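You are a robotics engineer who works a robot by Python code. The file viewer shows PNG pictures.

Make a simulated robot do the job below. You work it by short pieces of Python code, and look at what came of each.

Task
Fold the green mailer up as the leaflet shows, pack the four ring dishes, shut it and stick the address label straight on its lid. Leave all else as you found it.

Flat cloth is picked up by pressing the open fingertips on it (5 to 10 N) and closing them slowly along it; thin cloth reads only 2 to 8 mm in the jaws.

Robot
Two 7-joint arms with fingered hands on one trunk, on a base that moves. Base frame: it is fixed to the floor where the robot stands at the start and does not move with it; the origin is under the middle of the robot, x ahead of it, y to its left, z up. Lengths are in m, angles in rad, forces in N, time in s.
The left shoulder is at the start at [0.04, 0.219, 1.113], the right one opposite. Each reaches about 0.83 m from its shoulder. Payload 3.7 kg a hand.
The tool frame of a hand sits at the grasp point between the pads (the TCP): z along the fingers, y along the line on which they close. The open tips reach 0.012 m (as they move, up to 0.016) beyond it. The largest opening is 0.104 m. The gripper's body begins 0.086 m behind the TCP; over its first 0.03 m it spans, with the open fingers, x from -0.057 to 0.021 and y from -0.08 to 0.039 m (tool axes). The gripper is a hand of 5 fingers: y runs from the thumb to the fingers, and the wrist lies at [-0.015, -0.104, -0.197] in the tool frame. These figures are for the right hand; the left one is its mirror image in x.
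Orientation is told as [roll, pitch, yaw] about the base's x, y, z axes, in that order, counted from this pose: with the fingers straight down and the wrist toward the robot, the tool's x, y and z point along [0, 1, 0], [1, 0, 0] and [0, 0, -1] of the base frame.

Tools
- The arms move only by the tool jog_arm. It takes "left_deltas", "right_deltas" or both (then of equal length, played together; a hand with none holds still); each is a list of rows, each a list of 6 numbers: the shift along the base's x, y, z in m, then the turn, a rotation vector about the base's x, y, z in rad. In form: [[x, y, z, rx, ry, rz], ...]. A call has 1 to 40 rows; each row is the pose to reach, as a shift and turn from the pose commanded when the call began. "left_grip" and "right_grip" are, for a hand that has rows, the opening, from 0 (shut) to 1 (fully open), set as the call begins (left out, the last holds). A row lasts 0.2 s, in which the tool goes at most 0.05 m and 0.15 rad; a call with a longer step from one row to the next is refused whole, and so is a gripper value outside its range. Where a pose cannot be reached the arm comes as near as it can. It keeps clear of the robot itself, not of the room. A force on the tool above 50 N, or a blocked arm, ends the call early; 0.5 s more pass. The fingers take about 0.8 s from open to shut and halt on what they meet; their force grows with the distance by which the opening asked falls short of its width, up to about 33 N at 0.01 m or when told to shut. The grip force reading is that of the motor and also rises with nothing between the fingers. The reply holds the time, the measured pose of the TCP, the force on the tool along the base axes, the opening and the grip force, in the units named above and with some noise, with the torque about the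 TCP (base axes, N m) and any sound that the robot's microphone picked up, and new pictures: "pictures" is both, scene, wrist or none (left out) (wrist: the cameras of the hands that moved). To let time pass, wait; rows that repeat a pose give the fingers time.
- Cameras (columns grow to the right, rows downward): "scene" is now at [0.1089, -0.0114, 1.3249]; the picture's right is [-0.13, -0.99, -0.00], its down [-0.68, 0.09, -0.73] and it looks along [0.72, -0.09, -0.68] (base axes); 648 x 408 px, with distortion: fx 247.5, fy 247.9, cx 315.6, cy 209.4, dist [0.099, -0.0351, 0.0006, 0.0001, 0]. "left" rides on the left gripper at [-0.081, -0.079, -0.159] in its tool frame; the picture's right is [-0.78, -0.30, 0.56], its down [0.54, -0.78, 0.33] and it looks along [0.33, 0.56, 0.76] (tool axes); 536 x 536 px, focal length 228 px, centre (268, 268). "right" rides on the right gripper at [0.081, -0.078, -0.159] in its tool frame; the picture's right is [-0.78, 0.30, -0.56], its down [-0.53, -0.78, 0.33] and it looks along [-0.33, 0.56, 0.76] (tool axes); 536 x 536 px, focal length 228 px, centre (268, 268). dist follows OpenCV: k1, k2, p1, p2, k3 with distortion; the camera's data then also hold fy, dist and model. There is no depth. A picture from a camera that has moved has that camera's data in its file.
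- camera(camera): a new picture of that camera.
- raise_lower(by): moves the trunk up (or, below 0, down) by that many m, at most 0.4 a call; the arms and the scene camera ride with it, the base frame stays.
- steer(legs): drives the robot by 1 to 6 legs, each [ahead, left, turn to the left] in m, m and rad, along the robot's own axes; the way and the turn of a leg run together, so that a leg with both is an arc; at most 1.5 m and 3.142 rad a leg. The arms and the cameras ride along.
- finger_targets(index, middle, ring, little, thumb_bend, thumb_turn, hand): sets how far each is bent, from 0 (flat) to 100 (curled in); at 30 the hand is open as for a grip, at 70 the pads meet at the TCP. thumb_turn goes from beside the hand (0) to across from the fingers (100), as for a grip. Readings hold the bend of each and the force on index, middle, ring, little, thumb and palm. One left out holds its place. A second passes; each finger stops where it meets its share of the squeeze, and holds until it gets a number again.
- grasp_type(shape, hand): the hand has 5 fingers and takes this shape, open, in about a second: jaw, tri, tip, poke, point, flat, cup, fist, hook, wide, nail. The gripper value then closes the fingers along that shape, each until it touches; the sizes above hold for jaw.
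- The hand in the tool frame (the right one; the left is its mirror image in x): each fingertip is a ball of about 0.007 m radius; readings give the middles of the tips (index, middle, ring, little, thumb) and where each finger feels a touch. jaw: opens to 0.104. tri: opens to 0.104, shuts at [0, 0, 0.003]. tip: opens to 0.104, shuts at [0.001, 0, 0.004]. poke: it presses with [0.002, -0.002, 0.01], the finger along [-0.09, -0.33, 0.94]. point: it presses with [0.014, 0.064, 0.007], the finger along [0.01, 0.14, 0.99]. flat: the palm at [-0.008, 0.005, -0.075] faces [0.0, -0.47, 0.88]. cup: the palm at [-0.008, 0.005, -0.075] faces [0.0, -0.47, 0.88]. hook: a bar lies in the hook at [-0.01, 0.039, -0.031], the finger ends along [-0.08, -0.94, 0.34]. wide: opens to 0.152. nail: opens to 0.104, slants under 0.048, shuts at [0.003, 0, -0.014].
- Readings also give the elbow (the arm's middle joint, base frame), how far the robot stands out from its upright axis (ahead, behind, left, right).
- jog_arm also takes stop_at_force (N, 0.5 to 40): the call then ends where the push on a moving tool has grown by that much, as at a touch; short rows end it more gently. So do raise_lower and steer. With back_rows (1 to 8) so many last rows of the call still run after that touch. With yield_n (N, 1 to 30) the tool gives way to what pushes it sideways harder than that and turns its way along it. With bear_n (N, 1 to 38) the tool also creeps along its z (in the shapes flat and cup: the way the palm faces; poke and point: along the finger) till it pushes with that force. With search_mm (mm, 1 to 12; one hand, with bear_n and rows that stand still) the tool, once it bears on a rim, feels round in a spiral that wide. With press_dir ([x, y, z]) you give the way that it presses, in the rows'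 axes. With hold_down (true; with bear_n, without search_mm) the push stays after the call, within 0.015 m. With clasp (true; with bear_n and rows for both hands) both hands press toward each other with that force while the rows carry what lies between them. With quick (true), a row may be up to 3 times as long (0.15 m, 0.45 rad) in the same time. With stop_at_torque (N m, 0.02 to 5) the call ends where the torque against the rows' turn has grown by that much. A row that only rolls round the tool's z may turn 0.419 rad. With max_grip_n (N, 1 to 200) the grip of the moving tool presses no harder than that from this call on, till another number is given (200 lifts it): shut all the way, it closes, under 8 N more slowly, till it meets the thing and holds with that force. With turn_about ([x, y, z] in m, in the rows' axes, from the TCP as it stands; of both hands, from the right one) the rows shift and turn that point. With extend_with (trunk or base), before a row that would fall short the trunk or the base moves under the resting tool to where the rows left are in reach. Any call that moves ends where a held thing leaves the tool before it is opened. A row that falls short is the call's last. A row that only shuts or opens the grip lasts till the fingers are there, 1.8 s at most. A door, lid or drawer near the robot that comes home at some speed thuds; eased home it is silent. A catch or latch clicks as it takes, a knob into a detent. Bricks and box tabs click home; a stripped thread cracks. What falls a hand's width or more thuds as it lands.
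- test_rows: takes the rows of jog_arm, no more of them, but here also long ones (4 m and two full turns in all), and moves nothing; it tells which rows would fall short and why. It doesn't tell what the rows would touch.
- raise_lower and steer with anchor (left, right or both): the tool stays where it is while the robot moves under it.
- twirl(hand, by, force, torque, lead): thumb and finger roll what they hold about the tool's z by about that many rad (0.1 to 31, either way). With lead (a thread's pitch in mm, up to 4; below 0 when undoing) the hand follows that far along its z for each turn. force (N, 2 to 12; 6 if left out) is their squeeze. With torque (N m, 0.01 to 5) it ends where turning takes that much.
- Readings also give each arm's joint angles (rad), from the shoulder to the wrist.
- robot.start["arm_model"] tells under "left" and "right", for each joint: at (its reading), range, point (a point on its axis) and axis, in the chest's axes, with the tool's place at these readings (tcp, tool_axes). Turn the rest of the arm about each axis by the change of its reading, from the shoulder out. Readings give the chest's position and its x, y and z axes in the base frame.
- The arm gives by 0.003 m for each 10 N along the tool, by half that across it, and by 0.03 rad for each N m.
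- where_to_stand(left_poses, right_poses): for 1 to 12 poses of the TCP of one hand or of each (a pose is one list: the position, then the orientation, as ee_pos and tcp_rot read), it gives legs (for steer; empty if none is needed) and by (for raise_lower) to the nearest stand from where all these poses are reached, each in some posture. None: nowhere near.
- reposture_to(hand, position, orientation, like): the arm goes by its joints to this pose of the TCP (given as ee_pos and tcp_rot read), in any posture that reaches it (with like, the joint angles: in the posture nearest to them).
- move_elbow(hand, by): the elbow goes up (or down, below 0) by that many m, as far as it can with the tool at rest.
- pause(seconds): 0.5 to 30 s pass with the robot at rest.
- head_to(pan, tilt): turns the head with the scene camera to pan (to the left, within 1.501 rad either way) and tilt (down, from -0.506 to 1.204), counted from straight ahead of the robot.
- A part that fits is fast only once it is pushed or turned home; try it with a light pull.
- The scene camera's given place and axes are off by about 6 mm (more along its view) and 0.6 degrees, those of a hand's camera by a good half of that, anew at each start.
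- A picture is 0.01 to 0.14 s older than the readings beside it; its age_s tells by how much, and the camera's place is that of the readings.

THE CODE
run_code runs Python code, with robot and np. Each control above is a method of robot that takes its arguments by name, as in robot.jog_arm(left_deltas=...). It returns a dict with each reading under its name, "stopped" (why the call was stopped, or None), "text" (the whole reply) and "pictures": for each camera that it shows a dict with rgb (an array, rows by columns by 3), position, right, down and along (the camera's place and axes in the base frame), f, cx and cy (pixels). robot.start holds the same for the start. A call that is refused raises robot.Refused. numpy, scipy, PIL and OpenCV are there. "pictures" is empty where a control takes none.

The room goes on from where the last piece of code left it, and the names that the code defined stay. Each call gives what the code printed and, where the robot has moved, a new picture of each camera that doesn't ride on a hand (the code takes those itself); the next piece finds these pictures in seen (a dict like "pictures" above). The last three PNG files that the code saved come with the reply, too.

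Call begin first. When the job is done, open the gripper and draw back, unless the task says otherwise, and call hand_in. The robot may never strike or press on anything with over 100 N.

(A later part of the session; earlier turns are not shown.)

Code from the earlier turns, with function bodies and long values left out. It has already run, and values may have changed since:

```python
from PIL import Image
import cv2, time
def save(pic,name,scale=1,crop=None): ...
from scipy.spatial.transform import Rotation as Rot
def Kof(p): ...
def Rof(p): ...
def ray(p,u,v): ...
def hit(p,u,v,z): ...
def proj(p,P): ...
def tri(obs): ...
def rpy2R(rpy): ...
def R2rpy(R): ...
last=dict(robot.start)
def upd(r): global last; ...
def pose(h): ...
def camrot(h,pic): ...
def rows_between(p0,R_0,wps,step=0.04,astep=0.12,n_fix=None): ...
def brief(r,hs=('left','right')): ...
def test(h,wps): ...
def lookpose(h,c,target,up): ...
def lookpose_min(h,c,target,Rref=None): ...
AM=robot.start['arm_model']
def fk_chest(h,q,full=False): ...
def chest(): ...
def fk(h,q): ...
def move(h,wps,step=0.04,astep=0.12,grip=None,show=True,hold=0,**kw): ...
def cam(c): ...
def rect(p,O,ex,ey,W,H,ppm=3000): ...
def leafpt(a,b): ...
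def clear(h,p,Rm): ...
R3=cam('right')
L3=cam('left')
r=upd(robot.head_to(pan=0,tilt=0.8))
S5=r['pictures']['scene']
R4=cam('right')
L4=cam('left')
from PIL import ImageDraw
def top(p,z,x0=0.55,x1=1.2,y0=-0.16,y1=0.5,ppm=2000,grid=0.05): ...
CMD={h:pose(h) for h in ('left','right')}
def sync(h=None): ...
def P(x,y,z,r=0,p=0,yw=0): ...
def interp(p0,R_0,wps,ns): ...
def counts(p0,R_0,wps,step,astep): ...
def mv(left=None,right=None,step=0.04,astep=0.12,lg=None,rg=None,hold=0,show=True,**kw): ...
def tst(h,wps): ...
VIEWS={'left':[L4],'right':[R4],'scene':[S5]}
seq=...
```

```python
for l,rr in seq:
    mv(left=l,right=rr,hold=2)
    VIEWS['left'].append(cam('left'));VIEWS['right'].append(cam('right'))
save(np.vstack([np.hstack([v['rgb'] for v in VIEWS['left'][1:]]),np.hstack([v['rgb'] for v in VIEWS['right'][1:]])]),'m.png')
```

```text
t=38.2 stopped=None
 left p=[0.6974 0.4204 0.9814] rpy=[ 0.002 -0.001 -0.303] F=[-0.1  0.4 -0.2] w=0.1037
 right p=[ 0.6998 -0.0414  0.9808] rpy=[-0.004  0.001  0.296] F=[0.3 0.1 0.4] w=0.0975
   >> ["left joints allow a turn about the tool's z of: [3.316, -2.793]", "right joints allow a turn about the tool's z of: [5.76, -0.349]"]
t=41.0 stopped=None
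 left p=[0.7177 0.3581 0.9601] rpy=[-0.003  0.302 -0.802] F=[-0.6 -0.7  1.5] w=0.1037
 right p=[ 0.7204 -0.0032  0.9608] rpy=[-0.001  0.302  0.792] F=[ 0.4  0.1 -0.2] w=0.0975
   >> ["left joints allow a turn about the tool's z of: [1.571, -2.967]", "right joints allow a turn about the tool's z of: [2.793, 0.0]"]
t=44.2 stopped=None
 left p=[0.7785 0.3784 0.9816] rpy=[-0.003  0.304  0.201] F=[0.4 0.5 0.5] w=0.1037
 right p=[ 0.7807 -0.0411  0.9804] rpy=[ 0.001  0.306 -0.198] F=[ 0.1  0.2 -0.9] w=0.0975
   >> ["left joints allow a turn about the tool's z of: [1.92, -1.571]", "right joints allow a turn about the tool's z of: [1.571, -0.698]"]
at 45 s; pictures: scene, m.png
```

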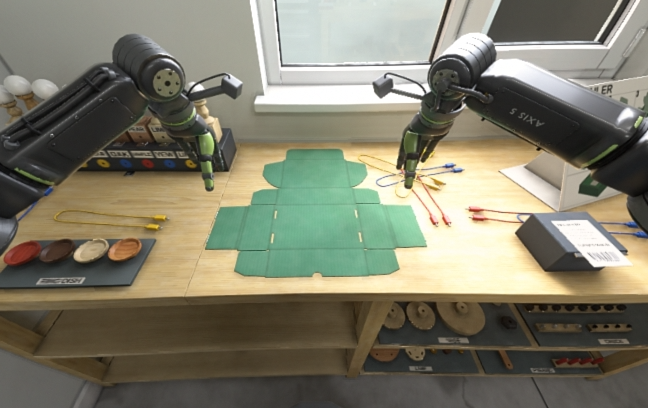

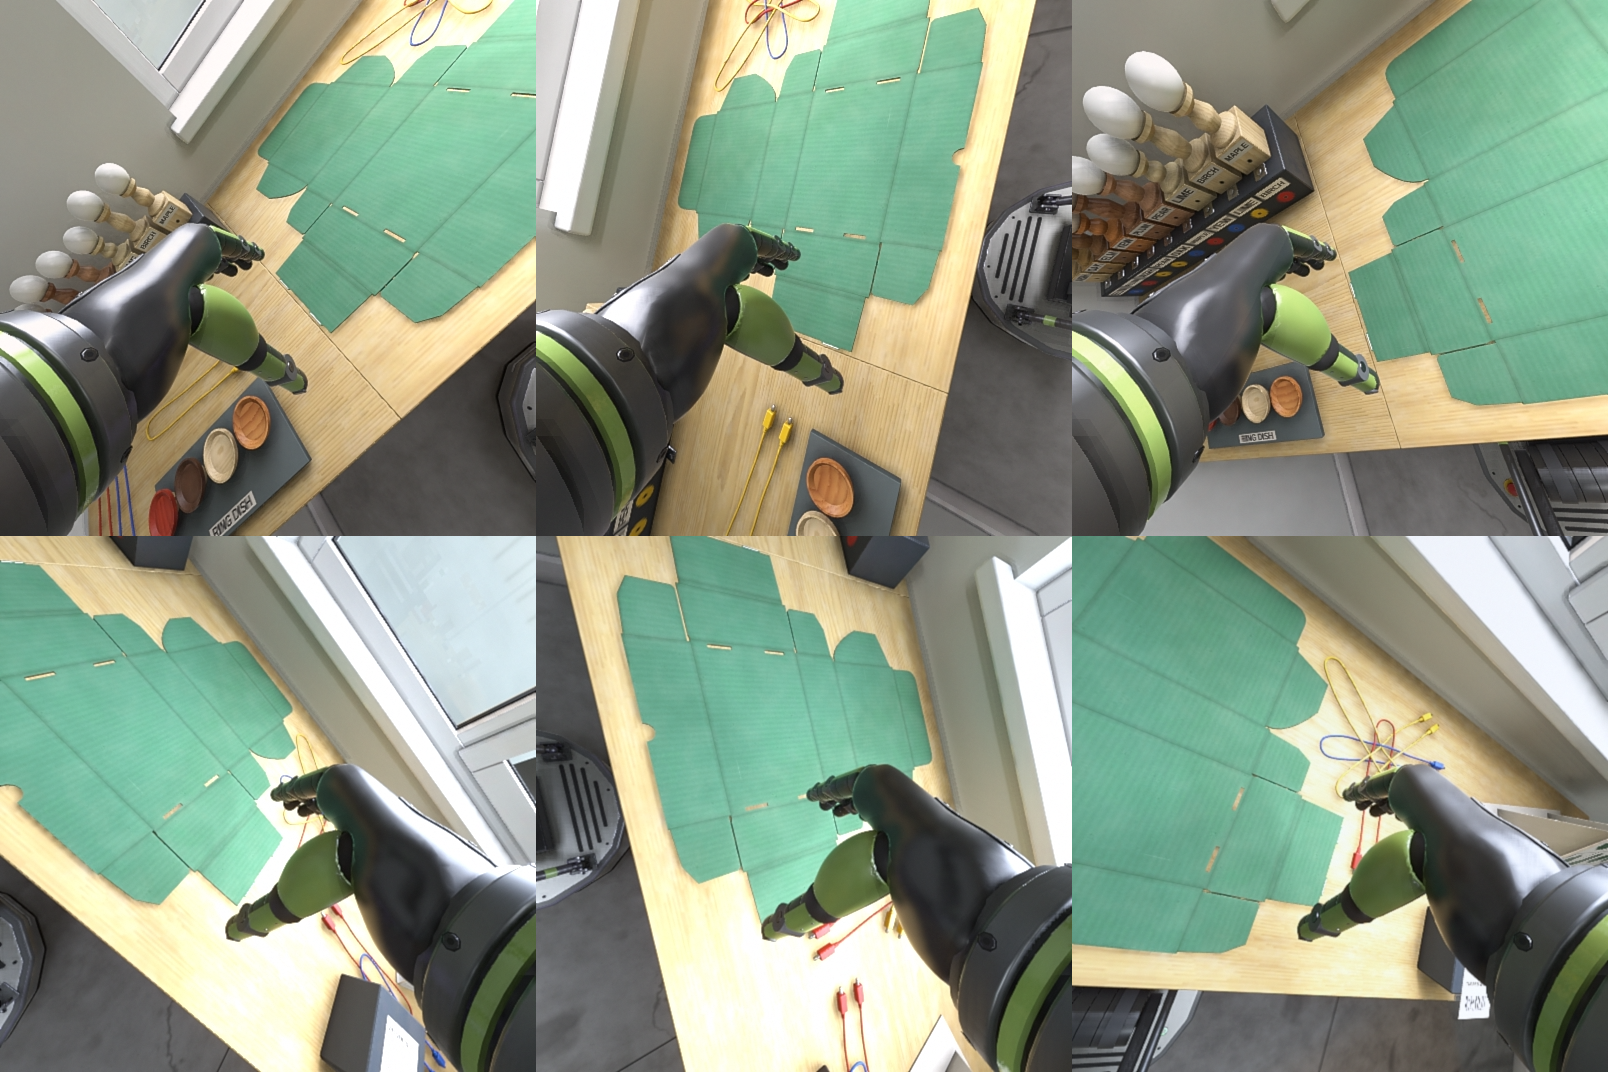

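```python
from scipy.optimize import least_squares
VIEWS['scene'].append(seen['scene'])
allv=[(k,v) for k in VIEWS for v in VIEWS[k]]
pts=[(0.815,0.046),(0.732,0.046),(0.814,0.274),(0.732,0.274),(0.63,0.158),(0.695,0.04),(0.695,0.28),(0.855,0.042),(0.855,0.28),(0.928,0.048),(0.928,0.275),(1.08,0.055),(1.08,0.268),(1.05,-0.012),(1.05,0.335),(1.14,0.065),(1.14,0.26),(0.848,-0.112),(0.70,-0.112),(0.845,0.433),(0.70,0.433),(0.635,-0.025),(0.635,0.345),(0.91,-0.025),(0.91,0.35),(0.855,-0.032),(0.855,0.352),(0.695,-0.032),(0.695,0.35),(0.94,-0.04),(1.10,0.0),(0.59,0.437),(0.88,-0.1),(0.78,-0.155)]
def patch(v,x,y,hw,z=0.815,ppm=2000):
    a=rect(v,np.array([x-hw,y+hw,z]),np.array([0,-1.,0]),np.array([1.,0,0]),2*hw,2*hw,ppm).astype(np.float32)
    ok=(a.sum(2)>0).all()
    g=(a[...,0]-a[...,1]*0.6)
    return g,ok
def gather(allv,pts,hw=0.022,sw=0.016):
    obs=[]
    for j,(x,y) in enumerate(pts):
        best=None
        for ref in range(len(allv)):
            T,ok=patch(allv[ref][1],x,y,hw)
            if not ok: continue
            o=[]
            for i,(k,v) in enumerate(allv):
                I,ok=patch(v,x,y,hw+sw)
                if not ok: continue
                m=cv2.matchTemplate(I,T,cv2.TM_CCOEFF_NORMED); _,mx,_,(u,w)=cv2.minMaxLoc(m)
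                if mx<0.86 or u in(0,m.shape[1]-1) or w in (0,m.shape[0]-1): continue
                du=(m[w,u-1]-m[w,u+1])/(2*(m[w,u-1]-2*m[w,u]+m[w,u+1]));dw=(m[w-1,u]-m[w+1,u])/(2*(m[w-1,u]-2*m[w,u]+m[w+1,u]))
                X=np.array([x+sw-(w+dw)/2000,y+sw-(u+du)/2000,0.815])
                o.append((i,j,*proj(v,X)[0],mx))
            if best is None or sum(a[4] for a in o)>sum(a[4] for a in best): best=o
        if best and len(best)>=3: obs+=best
    return obs
obs=gather(allv,pts); print(len(obs),np.bincount([o[0] for o in obs]))
def corr(v,d):
    w=dict(v);Rc=Rof(v);R2=Rc@Rot.from_rotvec(d[3:6]).as_matrix()
    w['position']=np.array(v['position'])+Rc@d[:3];w['right'],w['down'],w['along']=R2.T;return w
names=['left','right','scene'];nv=len(allv);npt=len(pts)
def res(x):
    cs={k:x[6*i:6*i+6] for i,k in enumerate(names)};dv=x[18:18+6*nv].reshape(-1,6);X=x[18+6*nv:].reshape(-1,3);out=[]
    for i,(k,v) in enumerate(allv):
        w=corr(v,cs[k]+dv[i]);oo=[o for o in obs if o[0]==i]
        if oo: out.append(((proj(w,X[[o[1] for o in oo]])-np.array([o[2:4] for o in oo]))/0.35).ravel())
    for k,s in zip(names,(0.6,0.6,1)): out.append(cs[k]/(s*np.array([.004,.004,.006,.008,.008,.008])))
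    out.append((dv/np.array([.0004]*3+[.001]*3)).ravel()); out.append(((X-np.c_[pts,[0.815]*npt])/0.03).ravel())
    return np.concatenate(out)
x0=np.r_[np.zeros(18+6*nv),np.c_[pts,[0.815]*npt].ravel()]
sol=least_squares(res,x0,loss='soft_l1',x_scale=0.001,max_nfev=40)
CAL={k:sol.x[6*i:6*i+6] for i,k in enumerate(names)};print(CAL);print('rms',np.sqrt(np.mean(sol.fun[:2*len(obs)]**2))*0.35)
X=sol.x[18+6*nv:].reshape(-1,3)
for j in range(npt): print(pts[j],X[j],sum(o[1]==j for o in obs))
print(sol.x[18:18+6*nv].reshape(-1,6))
```

```text
206 [21 23 20 13 20 19 19 13 29 29]
{'left': array([-0.0011,  0.0017, -0.0028, -0.0018,  0.0082,  0.0031]), 'right': array([-0.0014, -0.0024,  0.0039,  0.0058,  0.0037, -0.0069]), 'scene': array([ 0.0014, -0.0041,  0.005 , -0.0048,  0.0031,  0.0036])}
rms 0.3017156828371471
(0.815, 0.046) [0.8177 0.0473 0.8193] 8
(0.732, 0.046) [0.7321 0.0498 0.8195] 7
(0.814, 0.274) [0.8058 0.2721 0.8199] 8
(0.732, 0.274) [0.7246 0.2725 0.8199] 7
(0.63, 0.158) [0.6321 0.1576 0.8197] 5
(0.695, 0.04) [0.7008 0.0403 0.8195] 5
(0.695, 0.28) [0.695 0.28  0.815] 0
(0.855, 0.042) [0.8461 0.0422 0.8193] 4
(0.855, 0.28) [0.8518 0.2753 0.821 ] 3
(0.928, 0.048) [0.929  0.0477 0.819 ] 8
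(0.928, 0.275) [0.9228 0.2758 0.8188] 8
(1.08, 0.055) [1.0725 0.0612 0.8194] 9
(1.08, 0.268) [1.068  0.2655 0.8193] 9
(1.05, -0.012) [ 1.0373 -0.0081  0.8197] 8
(1.05, 0.335) [1.0366 0.3314 0.8206] 8
(1.14, 0.065) [1.1247 0.068  0.8197] 9
(1.14, 0.26) [1.1242 0.2574 0.8204] 9
(0.848, -0.112) [ 0.8425 -0.1112  0.8195] 5
(0.7, -0.112) [ 0.6992 -0.1121  0.8174] 3
(0.845, 0.433) [0.8363 0.4289 0.8209] 5
(0.7, 0.433) [0.7015 0.4269 0.8174] 5
(0.635, -0.025) [ 0.6431 -0.0234  0.8196] 6
(0.635, 0.345) [0.6357 0.3399 0.8203] 7
(0.91, -0.025) [ 0.9014 -0.0178  0.82  ] 8
(0.91, 0.35) [0.8995 0.347  0.8208] 7
(0.855, -0.032) [ 0.8476 -0.0256  0.8197] 8
(0.855, 0.352) [0.8468 0.3497 0.8196] 8
(0.695, -0.032) [ 0.6939 -0.032   0.819 ] 6
(0.695, 0.35) [0.6913 0.3522 0.8203] 7
(0.94, -0.04) [ 0.9408 -0.0358  0.8188] 7
(1.1, 0.0) [1.1   0.    0.815] 0
(0.59, 0.437) [0.5845 0.4358 0.8184] 6
(0.88, -0.1) [ 0.88  -0.1    0.815] 0
(0.78, -0.155) [ 0.7724 -0.1515  0.8237] 3
[[-0.0001  0.0004 -0.0003 -0.0013 -0.0001  0.    ]
 [ 0.0001 -0.0003  0.0003  0.0013 -0.      0.0004]
 [ 0.      0.0001  0.0002  0.0001  0.0004  0.0001]
 [-0.0001 -0.0001 -0.0002 -0.0002 -0.0001 -0.0005]
 [ 0.0003  0.0001  0.0001 -0.0001  0.0006 -0.    ]
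 [ 0.0003  0.0001 -0.0003 -0.0002  0.001   0.0002]
 [-0.0001 -0.0001  0.0002 -0.0001 -0.0003  0.    ]
 [-0.0011 -0.0002  0.      0.0006 -0.0013 -0.0003]
 [ 0.     -0.      0.     -0.      0.0001  0.    ]
 [-0.     -0.     -0.     -0.     -0.      0.    ]]
at 45 s; pictures: none, as the robot has not moved
```

```python
def cam(c):
    r=robot.camera(camera=c); return corr(r['pictures'][c],CAL[c])
def sc(): return corr(seen['scene'],CAL['scene'])
ims=[top(corr(v,CAL[k]),0.8195,0.6,1.16,-0.13,0.45,2500,0).astype(float) for k,v in allv if k!='scene']
st=np.array(ims); st[st.sum(3)==0]=np.nan
med=np.nan_to_num(np.nanmedian(st,axis=0)).astype(np.uint8)
im=Image.fromarray(med);d=ImageDraw.Draw(im)
for x in np.arange(0.6,1.16,0.05):
    for y in np.arange(-0.1,0.45,0.05):
        u,v=(0.45-y)*2500,(1.16-x)*2500;d.line([u-4,v,u+4,v],fill='red');d.line([u,v-4,u,v+4],fill='red')
im.save('m.png')
r=upd(robot.grasp_type(shape='nail',hand='right'));print(r['right_fingertips'],r['right_bend'],r['right_gripper_width'])
a=cam('right')
r=mv(right=CMD['right'],rg=0.4,hold=4);print(r['right_fingertips'],r['right_bend'],r['right_gripper_width'])
b=cam('right')
r=mv(right=CMD['right'],rg=0.1,hold=4);print(r['right_fingertips'],r['right_bend'],r['right_gripper_width'])
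c=cam('right')
save(np.hstack([q['rgb'][200:420,200:400] for q in (a,b,c)]),'r1.png',2.6)
```

```text
[[0.0001, 0.0534, 0.003], [-0.0092, -0.0033, -0.0416], [-0.0244, -0.0077, -0.0521], [-0.0367, -0.0093, -0.0553], [0.0009, -0.06, 0.0007]] [33.0, 90.0, 93.0, 92.0, 34.0, 97.0] 0.0944
t=50.6 stopped=None
 right p=[ 0.7809 -0.0411  0.9804] rpy=[ 0.002  0.304 -0.198] F=[-0.8 -0.5 -0.3] w=0.0421
   >> ["right joints allow a turn about the tool's z of: [1.571, -0.698]"]
[[0.0015, 0.0281, -0.0139], [-0.0094, -0.0034, -0.0471], [-0.0253, -0.0064, -0.0557], [-0.0374, -0.0081, -0.0607], [0.0009, -0.0277, -0.0148]] [63.0, 93.0, 95.0, 96.0, 42.0, 100.0] 0.0421
t=52.6 stopped=None
 right p=[ 0.7809 -0.0411  0.9804] rpy=[ 0.002  0.304 -0.198] F=[-0.8 -0.1 -0.4] w=0.0094
   >> ["right joints allow a turn about the tool's z of: [1.571, -0.698]"]
[[0.0038, 0.0121, -0.0139], [-0.0094, -0.0034, -0.0471], [-0.0253, -0.0064, -0.0557], [-0.0365, -0.0084, -0.0623], [0.0033, -0.0126, -0.0146]] [74.0, 93.0, 95.0, 96.0, 50.0, 100.0] 0.0094
at 53 s; pictures: scene, m.png, r1.png
```

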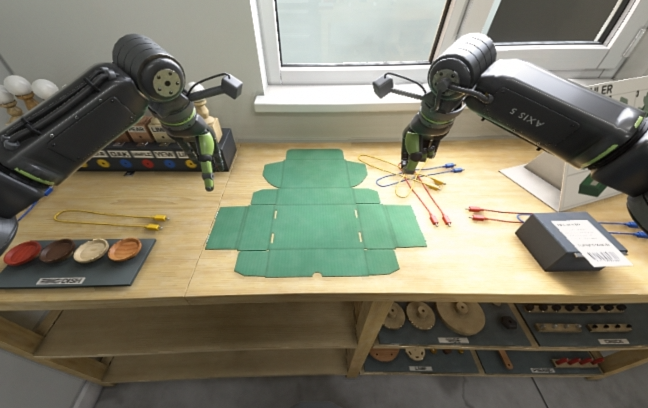

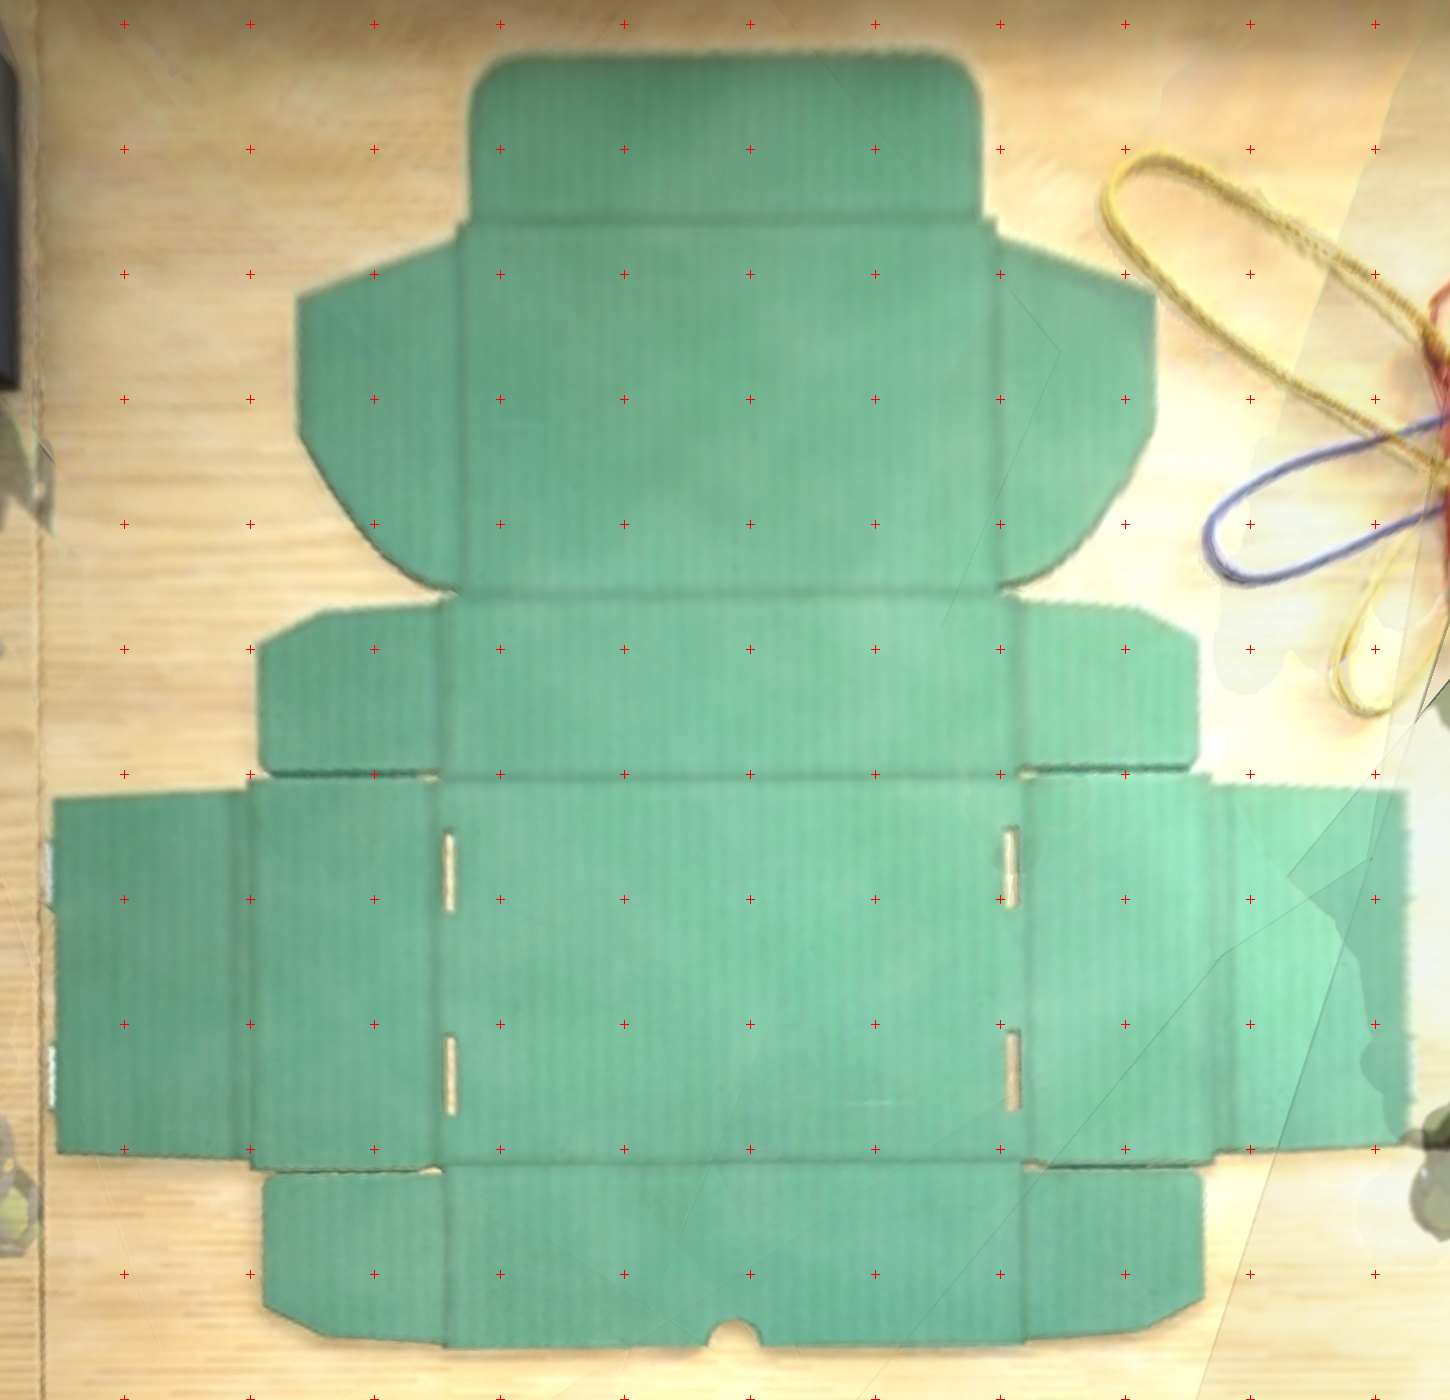

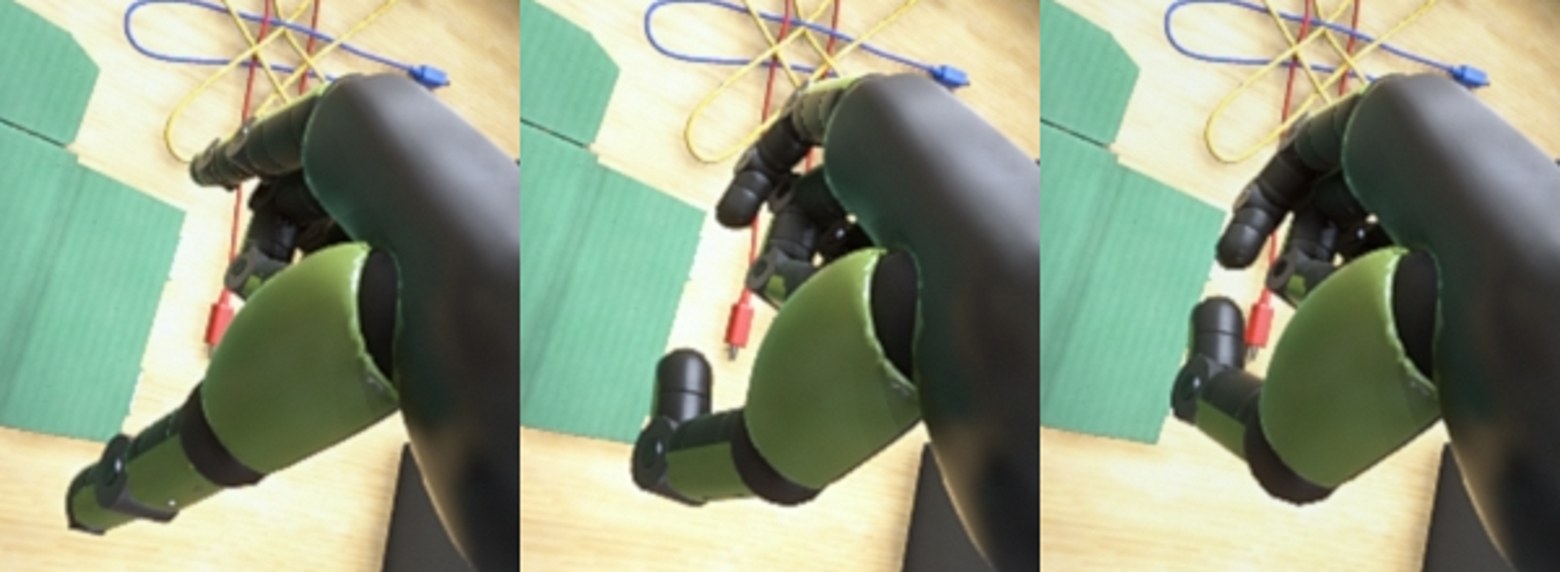

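```python
def ik(h,p,Rm,q0,w=0.02):
    c,C=chest();pc=C.T@(p-c);Rc=C.T@Rm;rg=np.array(AM[h]['range']);q0=np.clip(q0,rg[:,0]+1e-3,rg[:,1]-1e-3)
    def f(q):
        a,B=fk_chest(h,q);return np.r_[(a-pc)*10,Rot.from_matrix(B@Rc.T).as_rotvec()*2,(q-q0)*w]
    s=least_squares(f,q0,bounds=(rg[:,0],rg[:,1]));return s.x,np.linalg.norm(s.fun[:3])/10,np.linalg.norm(s.fun[3:6])/2
mv(left=P(0.68,0.42,1.05,0,0,-0.3),right=P(0.70,-0.10,1.08,0,0,0))
q=np.array(last['right_joint angles']);print(q,last['left_joint angles'])
q2=q.copy();q2[4]+=np.pi;q2[5]*=-1;q2[6]+=np.pi;print(q2,fk('right',q2)[0])
try:
    r=upd(robot.reposture_to(hand='right',position=list(map(float,CMD['right'][0])),orientation=[0,0,0],like=list(map(float,q2))));brief(r);print(r['right_joint angles']);sync()
except robot.Refused as e: print(e)
```

```text
t=54.8 stopped=None
 left p=[0.675  0.4186 1.0531] rpy=[ 0.003  0.001 -0.297] F=[-0.8  0.4  0.1] w=0.1037
 right p=[ 0.6995 -0.1028  1.0784] rpy=[-0.001  0.     0.001] F=[ 1.6  0.4 -0.3] w=0.0094
   >> ["left joints allow a turn about the tool's z of: [3.142, -2.793]", "right joints allow a turn about the tool's z of: [2.443, -0.524]"]
[ 1.754  1.08  -1.237  1.99  -1.798  1.581 -2.272] [1.412, 1.136, -0.892, 2.072, 1.396, -1.541, 0.576]
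[ 1.754   1.08   -1.237   1.99    1.3436 -1.581   0.8696] [ 0.6966 -0.1003  1.0802]
t=60.8 stopped=None
 left p=[0.6751 0.4188 1.0536] rpy=[ 0.003  0.001 -0.297] F=[-0.1  1.  -0.4] w=0.1037
 right p=[ 0.7005 -0.0991  1.0791] rpy=[-0.001  0.    -0.001] F=[ 0.   0.2 -1.3] w=0.0095
[1.744, 1.066, -1.216, 1.979, 1.34, -1.599, 0.869]
at 61 s; pictures: scene
```

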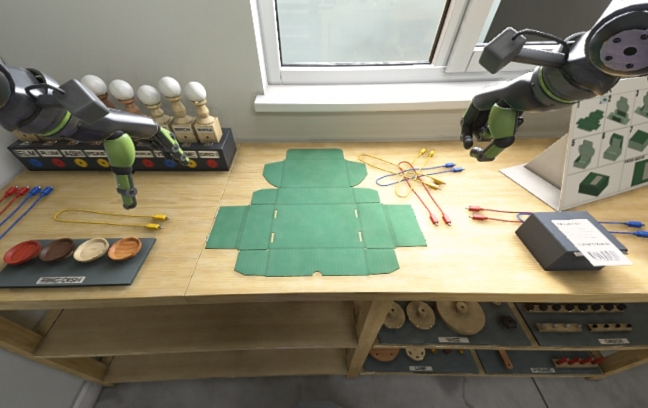

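```python
tst('right',[P(0.62,0.0,1.08,0,0,0.8),P(0.58,0.14,1.12,0.5,0,1.57)])
tst('right',[P(0.62,0.0,1.08,0,0,0.8),P(0.58,0.14,1.12,0,0,1.57)])
tst('right',[P(0.62,0.0,1.08,0,0,0.8),P(0.58,0.14,1.15,-0.5,-0.5,1.57)])
for rr in (0.5,-0.5): print(rpy2R([rr,0,1.57]))
print(sc()['position'])
```

```text
every row is in reach
every row is in reach
every row is in reach
[[-0.8776  0.0008 -0.4794]
 [ 0.0007  1.      0.0004]
 [ 0.4794  0.     -0.8776]]
[[-0.8776  0.0008  0.4794]
 [ 0.0007  1.     -0.0004]
 [-0.4794 -0.     -0.8776]]
[0.3414 0.1613 1.3238]
at 61 s; pictures: scene
```

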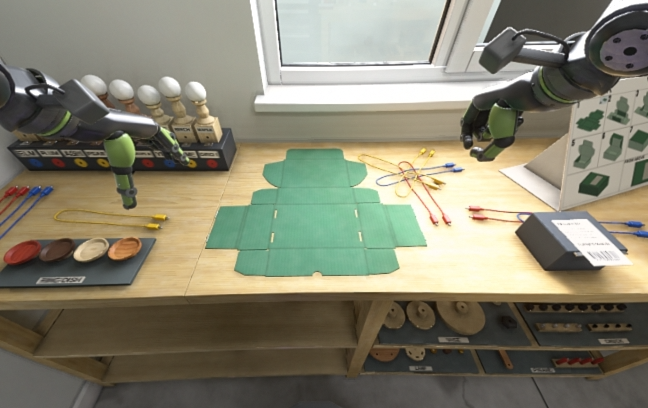

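```python
mv(right=[P(0.62,0.0,1.10,0,0,0.8),P(0.53,0.17,1.18,0.55,0,1.57)],rg=0.4,hold=2)
def side(h='right'):
    s=cam('scene');p,Rm=pose(h)
    a=rect(s,p+Rm@np.array([0,0.13,0.03]),-Rm[:,1],-Rm[:,2],0.24,0.2,2200)
    im=Image.fromarray(a);d=ImageDraw.Draw(im)
    for y in np.arange(-0.1,0.121,0.02):
        for z in np.arange(-0.16,0.021,0.02):
            u,v=(0.13-y)*2200,(0.17+z)*2200;k=6 if abs(y)+abs(z)<1e-6 else 2;d.line([u-k,v,u+k,v],fill='red');d.line([u,v-k,u,v+k],fill='red')
    return np.array(im)
def fing(h='right',**k):
    r=upd(robot.finger_targets(hand=h,**k));print(h,r[h+'_fingertips'],r[h+'_bend'],r[h+'_finger forces']);return r
def shape(h,s):
    r=upd(robot.grasp_type(hand=h,shape=s));print(h,s,r[h+'_fingertips'],r[h+'_bend']);return r
ims=[side()]
for s in ('poke','point','flat','jaw'):
    shape('right',s);ims.append(side())
fing(index=0,middle=100,ring=100,little=100,thumb_bend=60,thumb_turn=60);ims.append(side())
save(np.vstack([np.hstack(ims[:3]),np.hstack(ims[3:])]),'m.png')
```

```text
t=65.3 stopped=None
 right p=[0.5305 0.1687 1.1808] rpy=[ 0.547 -0.002  1.568] F=[-0.2 -0.1 -1.1] w=0.0415
   >> ["right joints allow a turn about the tool's z of: [2.618, -1.222]"]
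right poke [[0.0024, 0.0018, 0.0028], [-0.0095, -0.0028, -0.0453], [-0.025, -0.0087, -0.0491], [-0.0387, -0.0086, -0.0548], [0.0131, -0.0003, -0.0371]] [70.0, 92.0, 91.0, 92.0, 100.0, 91.0]
right point [[0.0143, 0.0636, 0.0003], [-0.0094, -0.0073, -0.0549], [-0.0246, -0.0106, -0.0572], [-0.0378, -0.0099, -0.0619], [0.0184, 0.0344, -0.0278]] [28.0, 99.0, 96.0, 96.0, 98.0, 59.0]
right flat [[0.0115, 0.0934, -0.0215], [-0.0106, 0.0998, -0.0128], [-0.0321, 0.0892, -0.0157], [-0.0564, 0.0671, -0.0277], [0.0402, 0.0568, -0.0467]] [1.0, 5.0, 7.0, 14.0, 33.0, 16.0]
right jaw [[0.0062, 0.057, 0.0029], [-0.0107, 0.0617, 0.0041], [-0.0279, 0.0643, -0.0009], [-0.0442, 0.0579, -0.0195], [0.0082, -0.054, 0.0028]] [31.0, 28.0, 26.0, 28.0, 32.0, 89.0]
right [[0.0094, 0.0801, -0.008], [-0.0099, -0.0016, -0.0125], [-0.0257, -0.0018, -0.0096], [-0.0381, 0.0016, -0.0149], [0.0462, -0.022, -0.0057]] [14.0, 77.0, 74.0, 73.0, 60.0, 69.0] [0.1, 0.0, 0.1, 0.0, 0.0, 0.1]
at 72 s; pictures: scene, m.png
```

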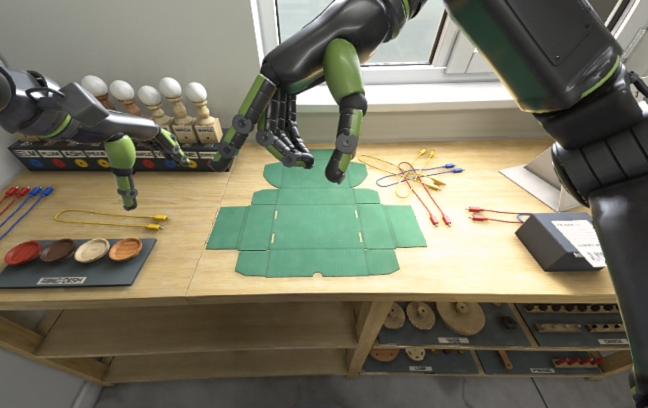

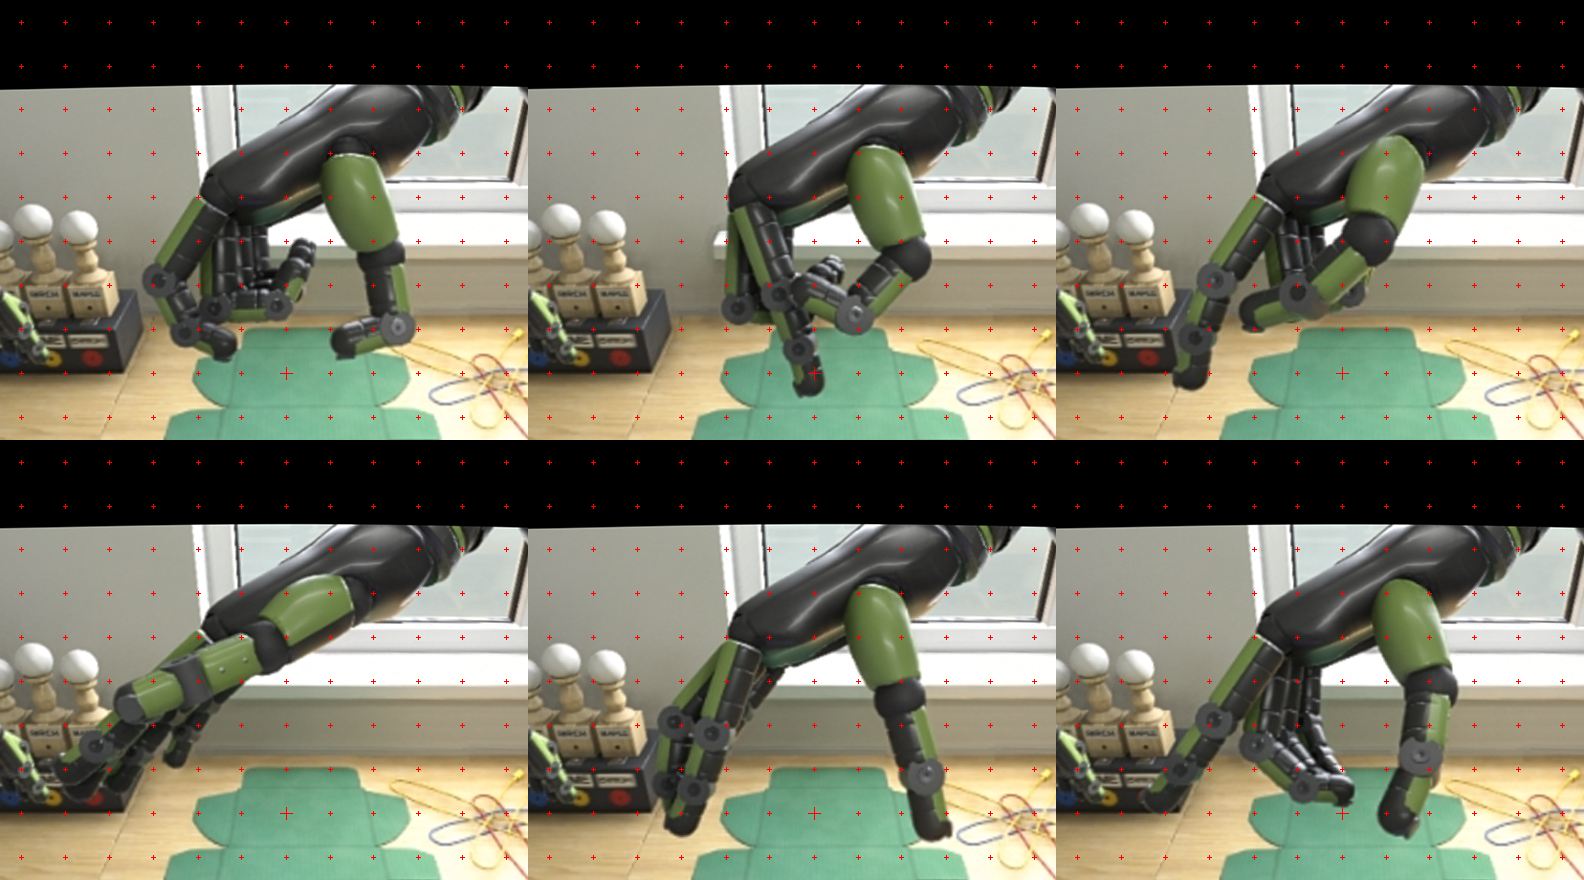

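```python
def wait(s=1.0): return upd(robot.pause(seconds=s))
def tips(h):
    p,Rm=pose(h);return p+np.array(last[h+'_fingertips'])@Rm.T
def fix(h,n=1):
    # remove the bias between my record of the commanded pose and the measured one
    r=wait(0.5);p,Rm=pose(h);tgt=CMD[h];CMD[h]=(p,Rm);mv(**{h:tgt},hold=1,show=False)
shape('right','nail')
mv(right=[P(0.62,0.0,1.08,0,0,0.8),P(0.62,0.02,0.98,0,0,0)],rg=0.42)
mv(left=[P(0.76,0.30,1.0,0,0,-1.0),P(0.805,0.203,0.87,0,0,-1.57)],hold=1)
fix('left'); print(tips('left'))
r=mv(left=P(0.805,0.203,0.82,0,0,-1.57),step=0.004,stop_at_force=3)
print(tips('left'),r['left_finger forces'])
```

```text
right nail [[0.0004, 0.0575, 0.0022], [-0.0092, -0.004, -0.0463], [-0.0249, -0.0093, -0.0529], [-0.0363, -0.0101, -0.0598], [0.0024, -0.059, 0.002]] [30.0, 92.0, 94.0, 95.0, 33.0, 96.0]
t=76.6 stopped=None
 right p=[0.6204 0.0181 0.9802] rpy=[ 0.001 -0.004  0.   ] F=[ 0.4 -0.2 -0.4] w=0.0437
   >> ["right joints allow a turn about the tool's z of: [2.094, -4.189]"]
t=80.0 stopped=None
 left p=[0.8069 0.2038 0.8682] rpy=[-0.006  0.    -1.576] F=[0.  0.5 0.8] w=0.1037
   >> ["left joints allow a turn about the tool's z of: [0.524, -3.142]"]
   >> ["left joints allow a turn about the tool's z of: [0.524, -3.316]"]
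[[0.7991 0.1451 0.8681]
 [0.8166 0.1437 0.8675]
 [0.8343 0.1434 0.8707]
 [0.8486 0.1462 0.8904]
 [0.8048 0.2623 0.8688]]
t=83.8 stopped=stopped in row 11 (left hand): the force on the tool changed by as much as was asked; the commanded pose now lies on the row's line, as far along as the tool got
 left p=[0.8076 0.2045 0.8347] rpy=[ 0.004 -0.004 -1.568] F=[ 0.1 -0.1  2.1] w=0.1037
   >> ["left joints allow a turn about the tool's z of: [0.349, -3.142]", "stopped in row 11 (left hand): the force on the tool changed by as much as was asked; the commanded pose now lies on the row's line, as far along as the tool got"]
[[0.8012 0.1462 0.8317]
 [0.8187 0.1448 0.8311]
 [0.8364 0.1445 0.8344]
 [0.8507 0.1474 0.854 ]
 [0.8067 0.2634 0.8318]] [0.0, 1.2, 0.0, 0.0, 0.1, 0.0]
at 84 s; pictures: scene
```

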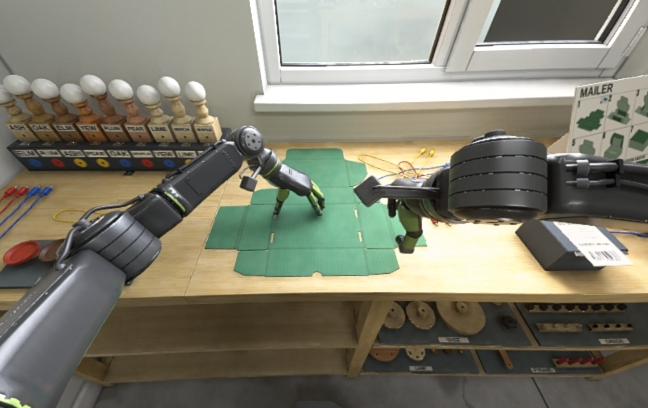

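```python
_mv=mv
import builtins,re
def mv(*a,**k):
    import io,contextlib
    b=io.StringIO()
    with contextlib.redirect_stdout(b): r=_mv(*a,**k)
    s=b.getvalue()
    s=re.sub(r'"(left|right) joints allow a turn about the tool\'s z of: \[[^\]]*\]",? ?','',s)
    s=s.replace('; the commanded pose now lies on the row\'s line, as far along as the tool got','').replace('   >> []\n','')
    s=re.sub(r'   >> \[.stopped in row[^\]]*\]\n','',s)
    print(s,end='');return r
r=mv(left=CMD['left'],hold=6,bear_n=8,hold_down=True);print(r['left_finger forces'])
def tipP(h,i,pt,r=0,p=0,yw=0,off=None):
    Rm=rpy2R([r,p,yw]);t=np.array(last[h+'_fingertips'][i]) if off is None else np.array(off);return (np.array(pt,float)-Rm@t,Rm)
mv(right=tipP('right',4,[0.603,0.09,0.86],0,-0.05,0),hold=1);fix('right')
r=mv(right=tipP('right',4,[0.603,0.09,0.815],0,-0.05,0),step=0.003,stop_at_force=2.5);print(tips('right'),r['right_finger forces'])
save(cam('right'),'r1.png',2);save(cam('left'),'l1.png',2)
```

```text
t=85.4 stopped=None
 left p=[0.8075 0.2037 0.8334] rpy=[ 0.007 -0.017 -1.568] F=[-1.1  2.7  8.9] w=0.1040
[0.0, 8.1, 0.1, 0.0, 0.1, 0.1]
t=87.0 stopped=None
 right p=[0.6328 0.0878 0.8492] rpy=[ 0.003 -0.053 -0.001] F=[ 0.7 -0.2 -0.3] w=0.0437
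t=90.9 stopped=stopped in row 11 (right hand): the force on the tool changed by as much as was asked
 right p=[0.633  0.0897 0.8144] rpy=[ 0.002 -0.055 -0.001] F=[ 0.  -0.9  1.7] w=0.0435
[[0.6608 0.0908 0.8308]
 [0.6271 0.0809 0.8608]
 [0.6226 0.0643 0.8689]
 [0.6219 0.0526 0.8758]
 [0.602  0.0905 0.8283]] [1.8, 0.1, 0.0, 0.0, 0.0, 0.0]
at 91 s; pictures: scene, r1.png, l1.png
```

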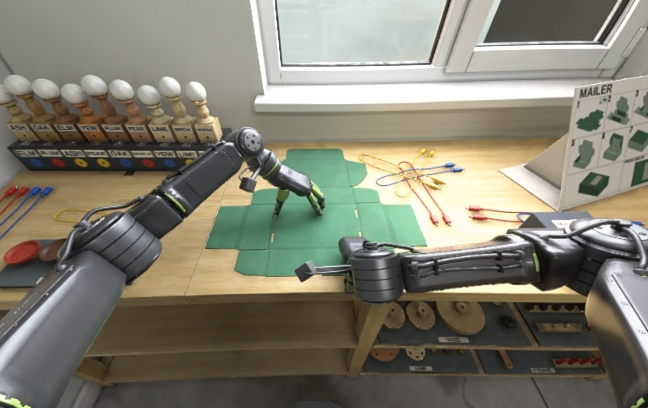

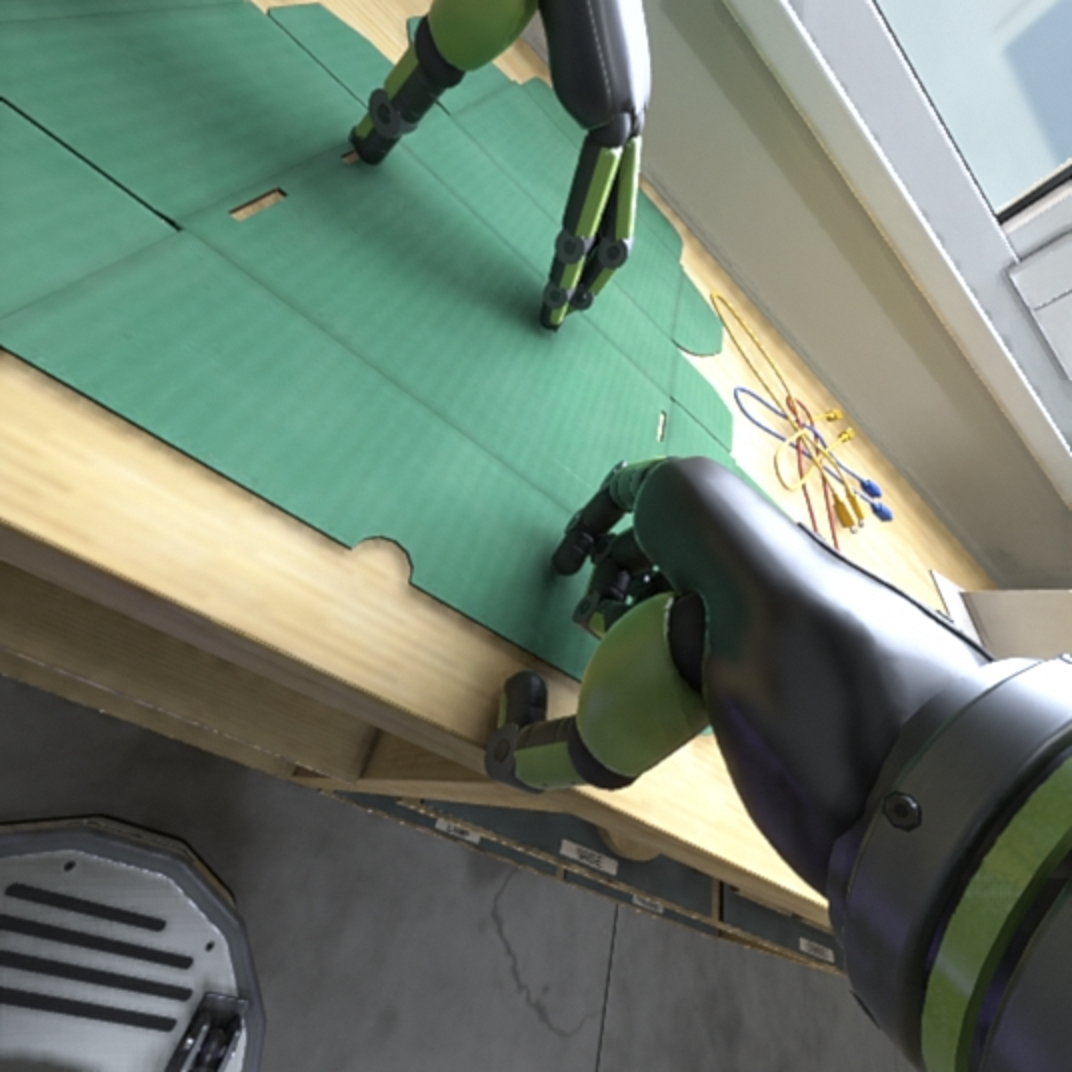

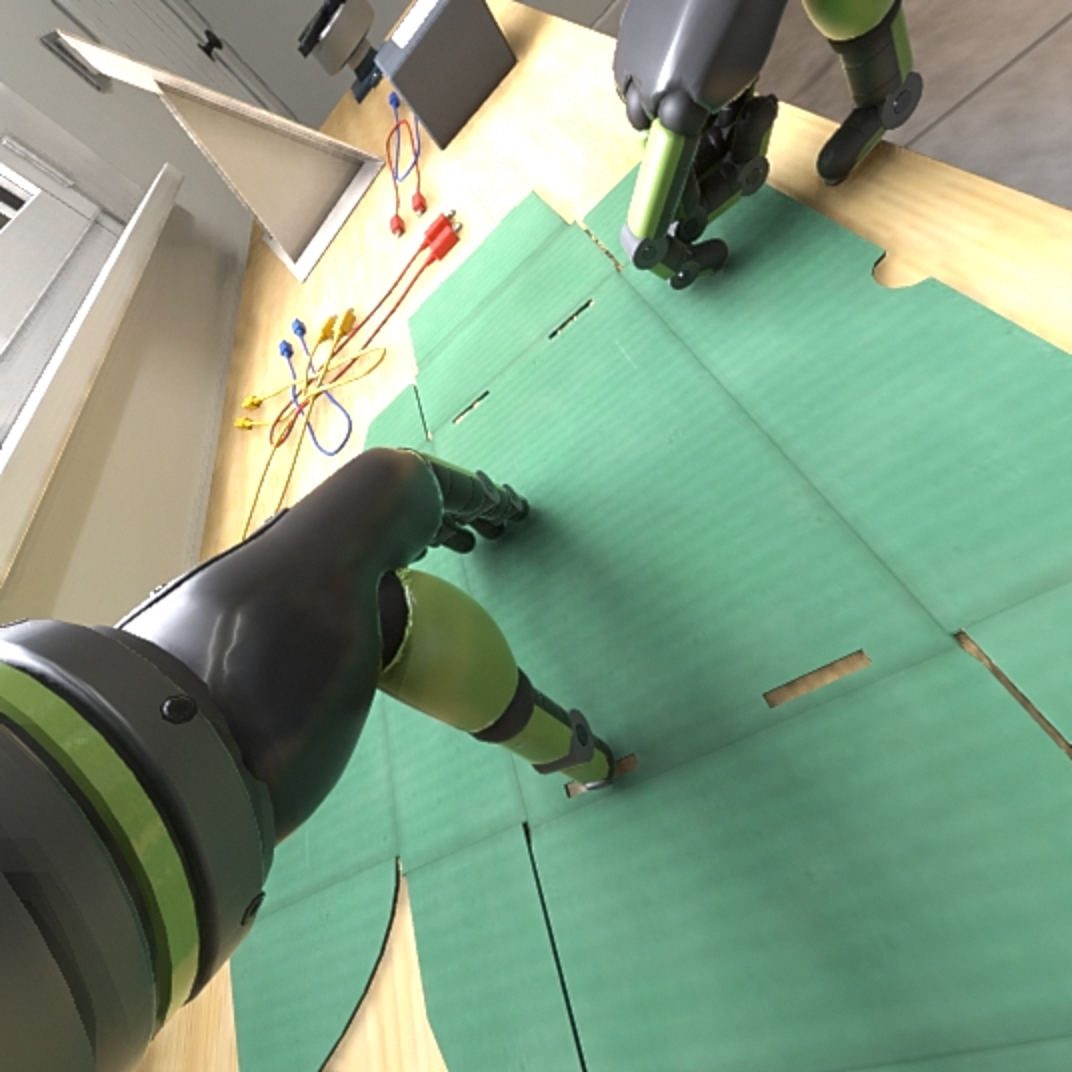

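```python
r=mv(left=P(0.8075,0.2015,0.8345,0,-0.035,-1.57),hold=1)
r=mv(left=CMD['left'],hold=8,bear_n=10,hold_down=True);print(r['left_finger forces'])
fing('right',index=0);wait(1);print(last['right_fingertips'])
r=mv(right=tipP('right',4,[0.603,0.09,0.818],0,-0.05,0),step=0.002,stop_at_force=2.5);print(tips('right'),r['right_finger forces'])
print([l for l in r['text'].split('\n') if 'touch' in l])
```

```text
t=91.5 stopped=None
 left p=[0.8077 0.2014 0.8324] rpy=[-0.002 -0.029 -1.573] F=[-1.6  2.7  7.3] w=0.1034
t=93.6 stopped=None
 left p=[0.8078 0.2017 0.8323] rpy=[ 0.    -0.033 -1.567] F=[-0.5  4.  11. ] w=0.1034
[0.1, 7.9, 0.1, 0.0, 2.9, 0.1]
right [[0.0084, 0.0738, -0.0183], [-0.0087, -0.0033, -0.0467], [-0.0253, -0.0074, -0.055], [-0.037, -0.0077, -0.062], [0.0008, -0.0302, -0.0156]] [21.0, 93.0, 95.0, 96.0, 40.0, 100.0] [0.0, 0.0, 0.0, 0.0, 0.0, 0.1]
[[0.0105, 0.085, -0.0172], [-0.0087, -0.0033, -0.0467], [-0.0253, -0.0074, -0.055], [-0.037, -0.0077, -0.062], [0.0008, -0.0302, -0.0156]]
t=97.1 stopped=stopped in row 3 (right hand): the force on the tool changed by as much as was asked
 right p=[0.634  0.0882 0.815 ] rpy=[ 0.002 -0.053  0.001] F=[-0.4 -0.1  0.3] w=0.1119
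[[0.7286 0.1008 0.8443]
 [0.6282 0.0794 0.8614]
 [0.6237 0.0628 0.8695]
 [0.6231 0.0511 0.8764]
 [0.603  0.0889 0.829 ]] [0.1, 0.0, 0.0, 0.0, 0.0, 0.1]
['left_touch: [-, [0.0103, 0.0621, 0.0107], -, -, [0.0003, -0.0577, 0.0085]]']
at 97 s; pictures: scene
```

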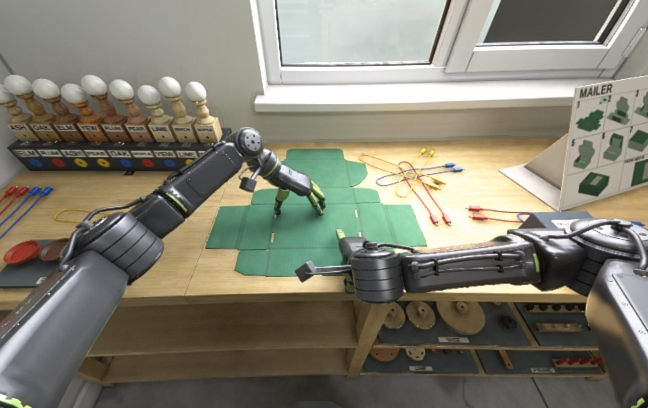

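```python
def rel(h,dx=0,dy=0,dz=0): return (CMD[h][0]+np.array([dx,dy,dz]),CMD[h][1])
def touch(r,h): return [l for l in r['text'].split('\n') if l.startswith(h+'_touch')]
def st(r,h,i): print('  tip',tips(h)[i],r[h+'_finger forces'],touch(r,h))
r=mv(right=CMD['right'],hold=4,bear_n=2.5);st(r,'right',4)
r=mv(right=rel('right',0.010),step=0.0015,bear_n=2.5);st(r,'right',4)
a=cam('left');a2=cam('right')
r=mv(right=rel('right',0.006),step=0.001,bear_n=2.5);st(r,'right',4)
b=cam('left');b2=cam('right')
save(np.vstack([np.hstack([q['rgb'][20:160,340:500] for q in (a,b)]),np.hstack([q['rgb'][260:400,170:330] for q in (a2,b2)])]),'m.png',4)
```

```text
t=100.5 stopped=None
 right p=[0.6339 0.0886 0.8147] rpy=[ 0.003 -0.051  0.001] F=[-1.2  0.1  2.2] w=0.1119
  tip [0.6029 0.0893 0.8287] [0.0, 0.1, 0.0, 0.0, 2.4, 0.1] ['right_touch: [-, -, -, -, [-0.0021, -0.029, -0.0069]]']
t=102.4 stopped=None
 right p=[0.6425 0.0881 0.8144] rpy=[ 0.002 -0.048  0.   ] F=[-1.3  0.2  2.2] w=0.1121
  tip [0.6116 0.0889 0.8285] [0.0, 0.1, 0.0, 0.1, 2.3, 0.1] ['right_touch: [-, -, -, -, [-0.0022, -0.027, -0.0069]]']
t=104.8 stopped=None
 right p=[0.6471 0.0894 0.8143] rpy=[ 0.001 -0.044  0.002] F=[-4.4  0.7  3.8] w=0.1131
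  tip [0.6161 0.0909 0.8282] [0.0, 0.0, 0.0, 0.0, 6.4, 0.1] ['right_touch: [-, -, -, -, [-0.0013, -0.0249, -0.0086]]']
at 106 s; pictures: scene, m.png
```

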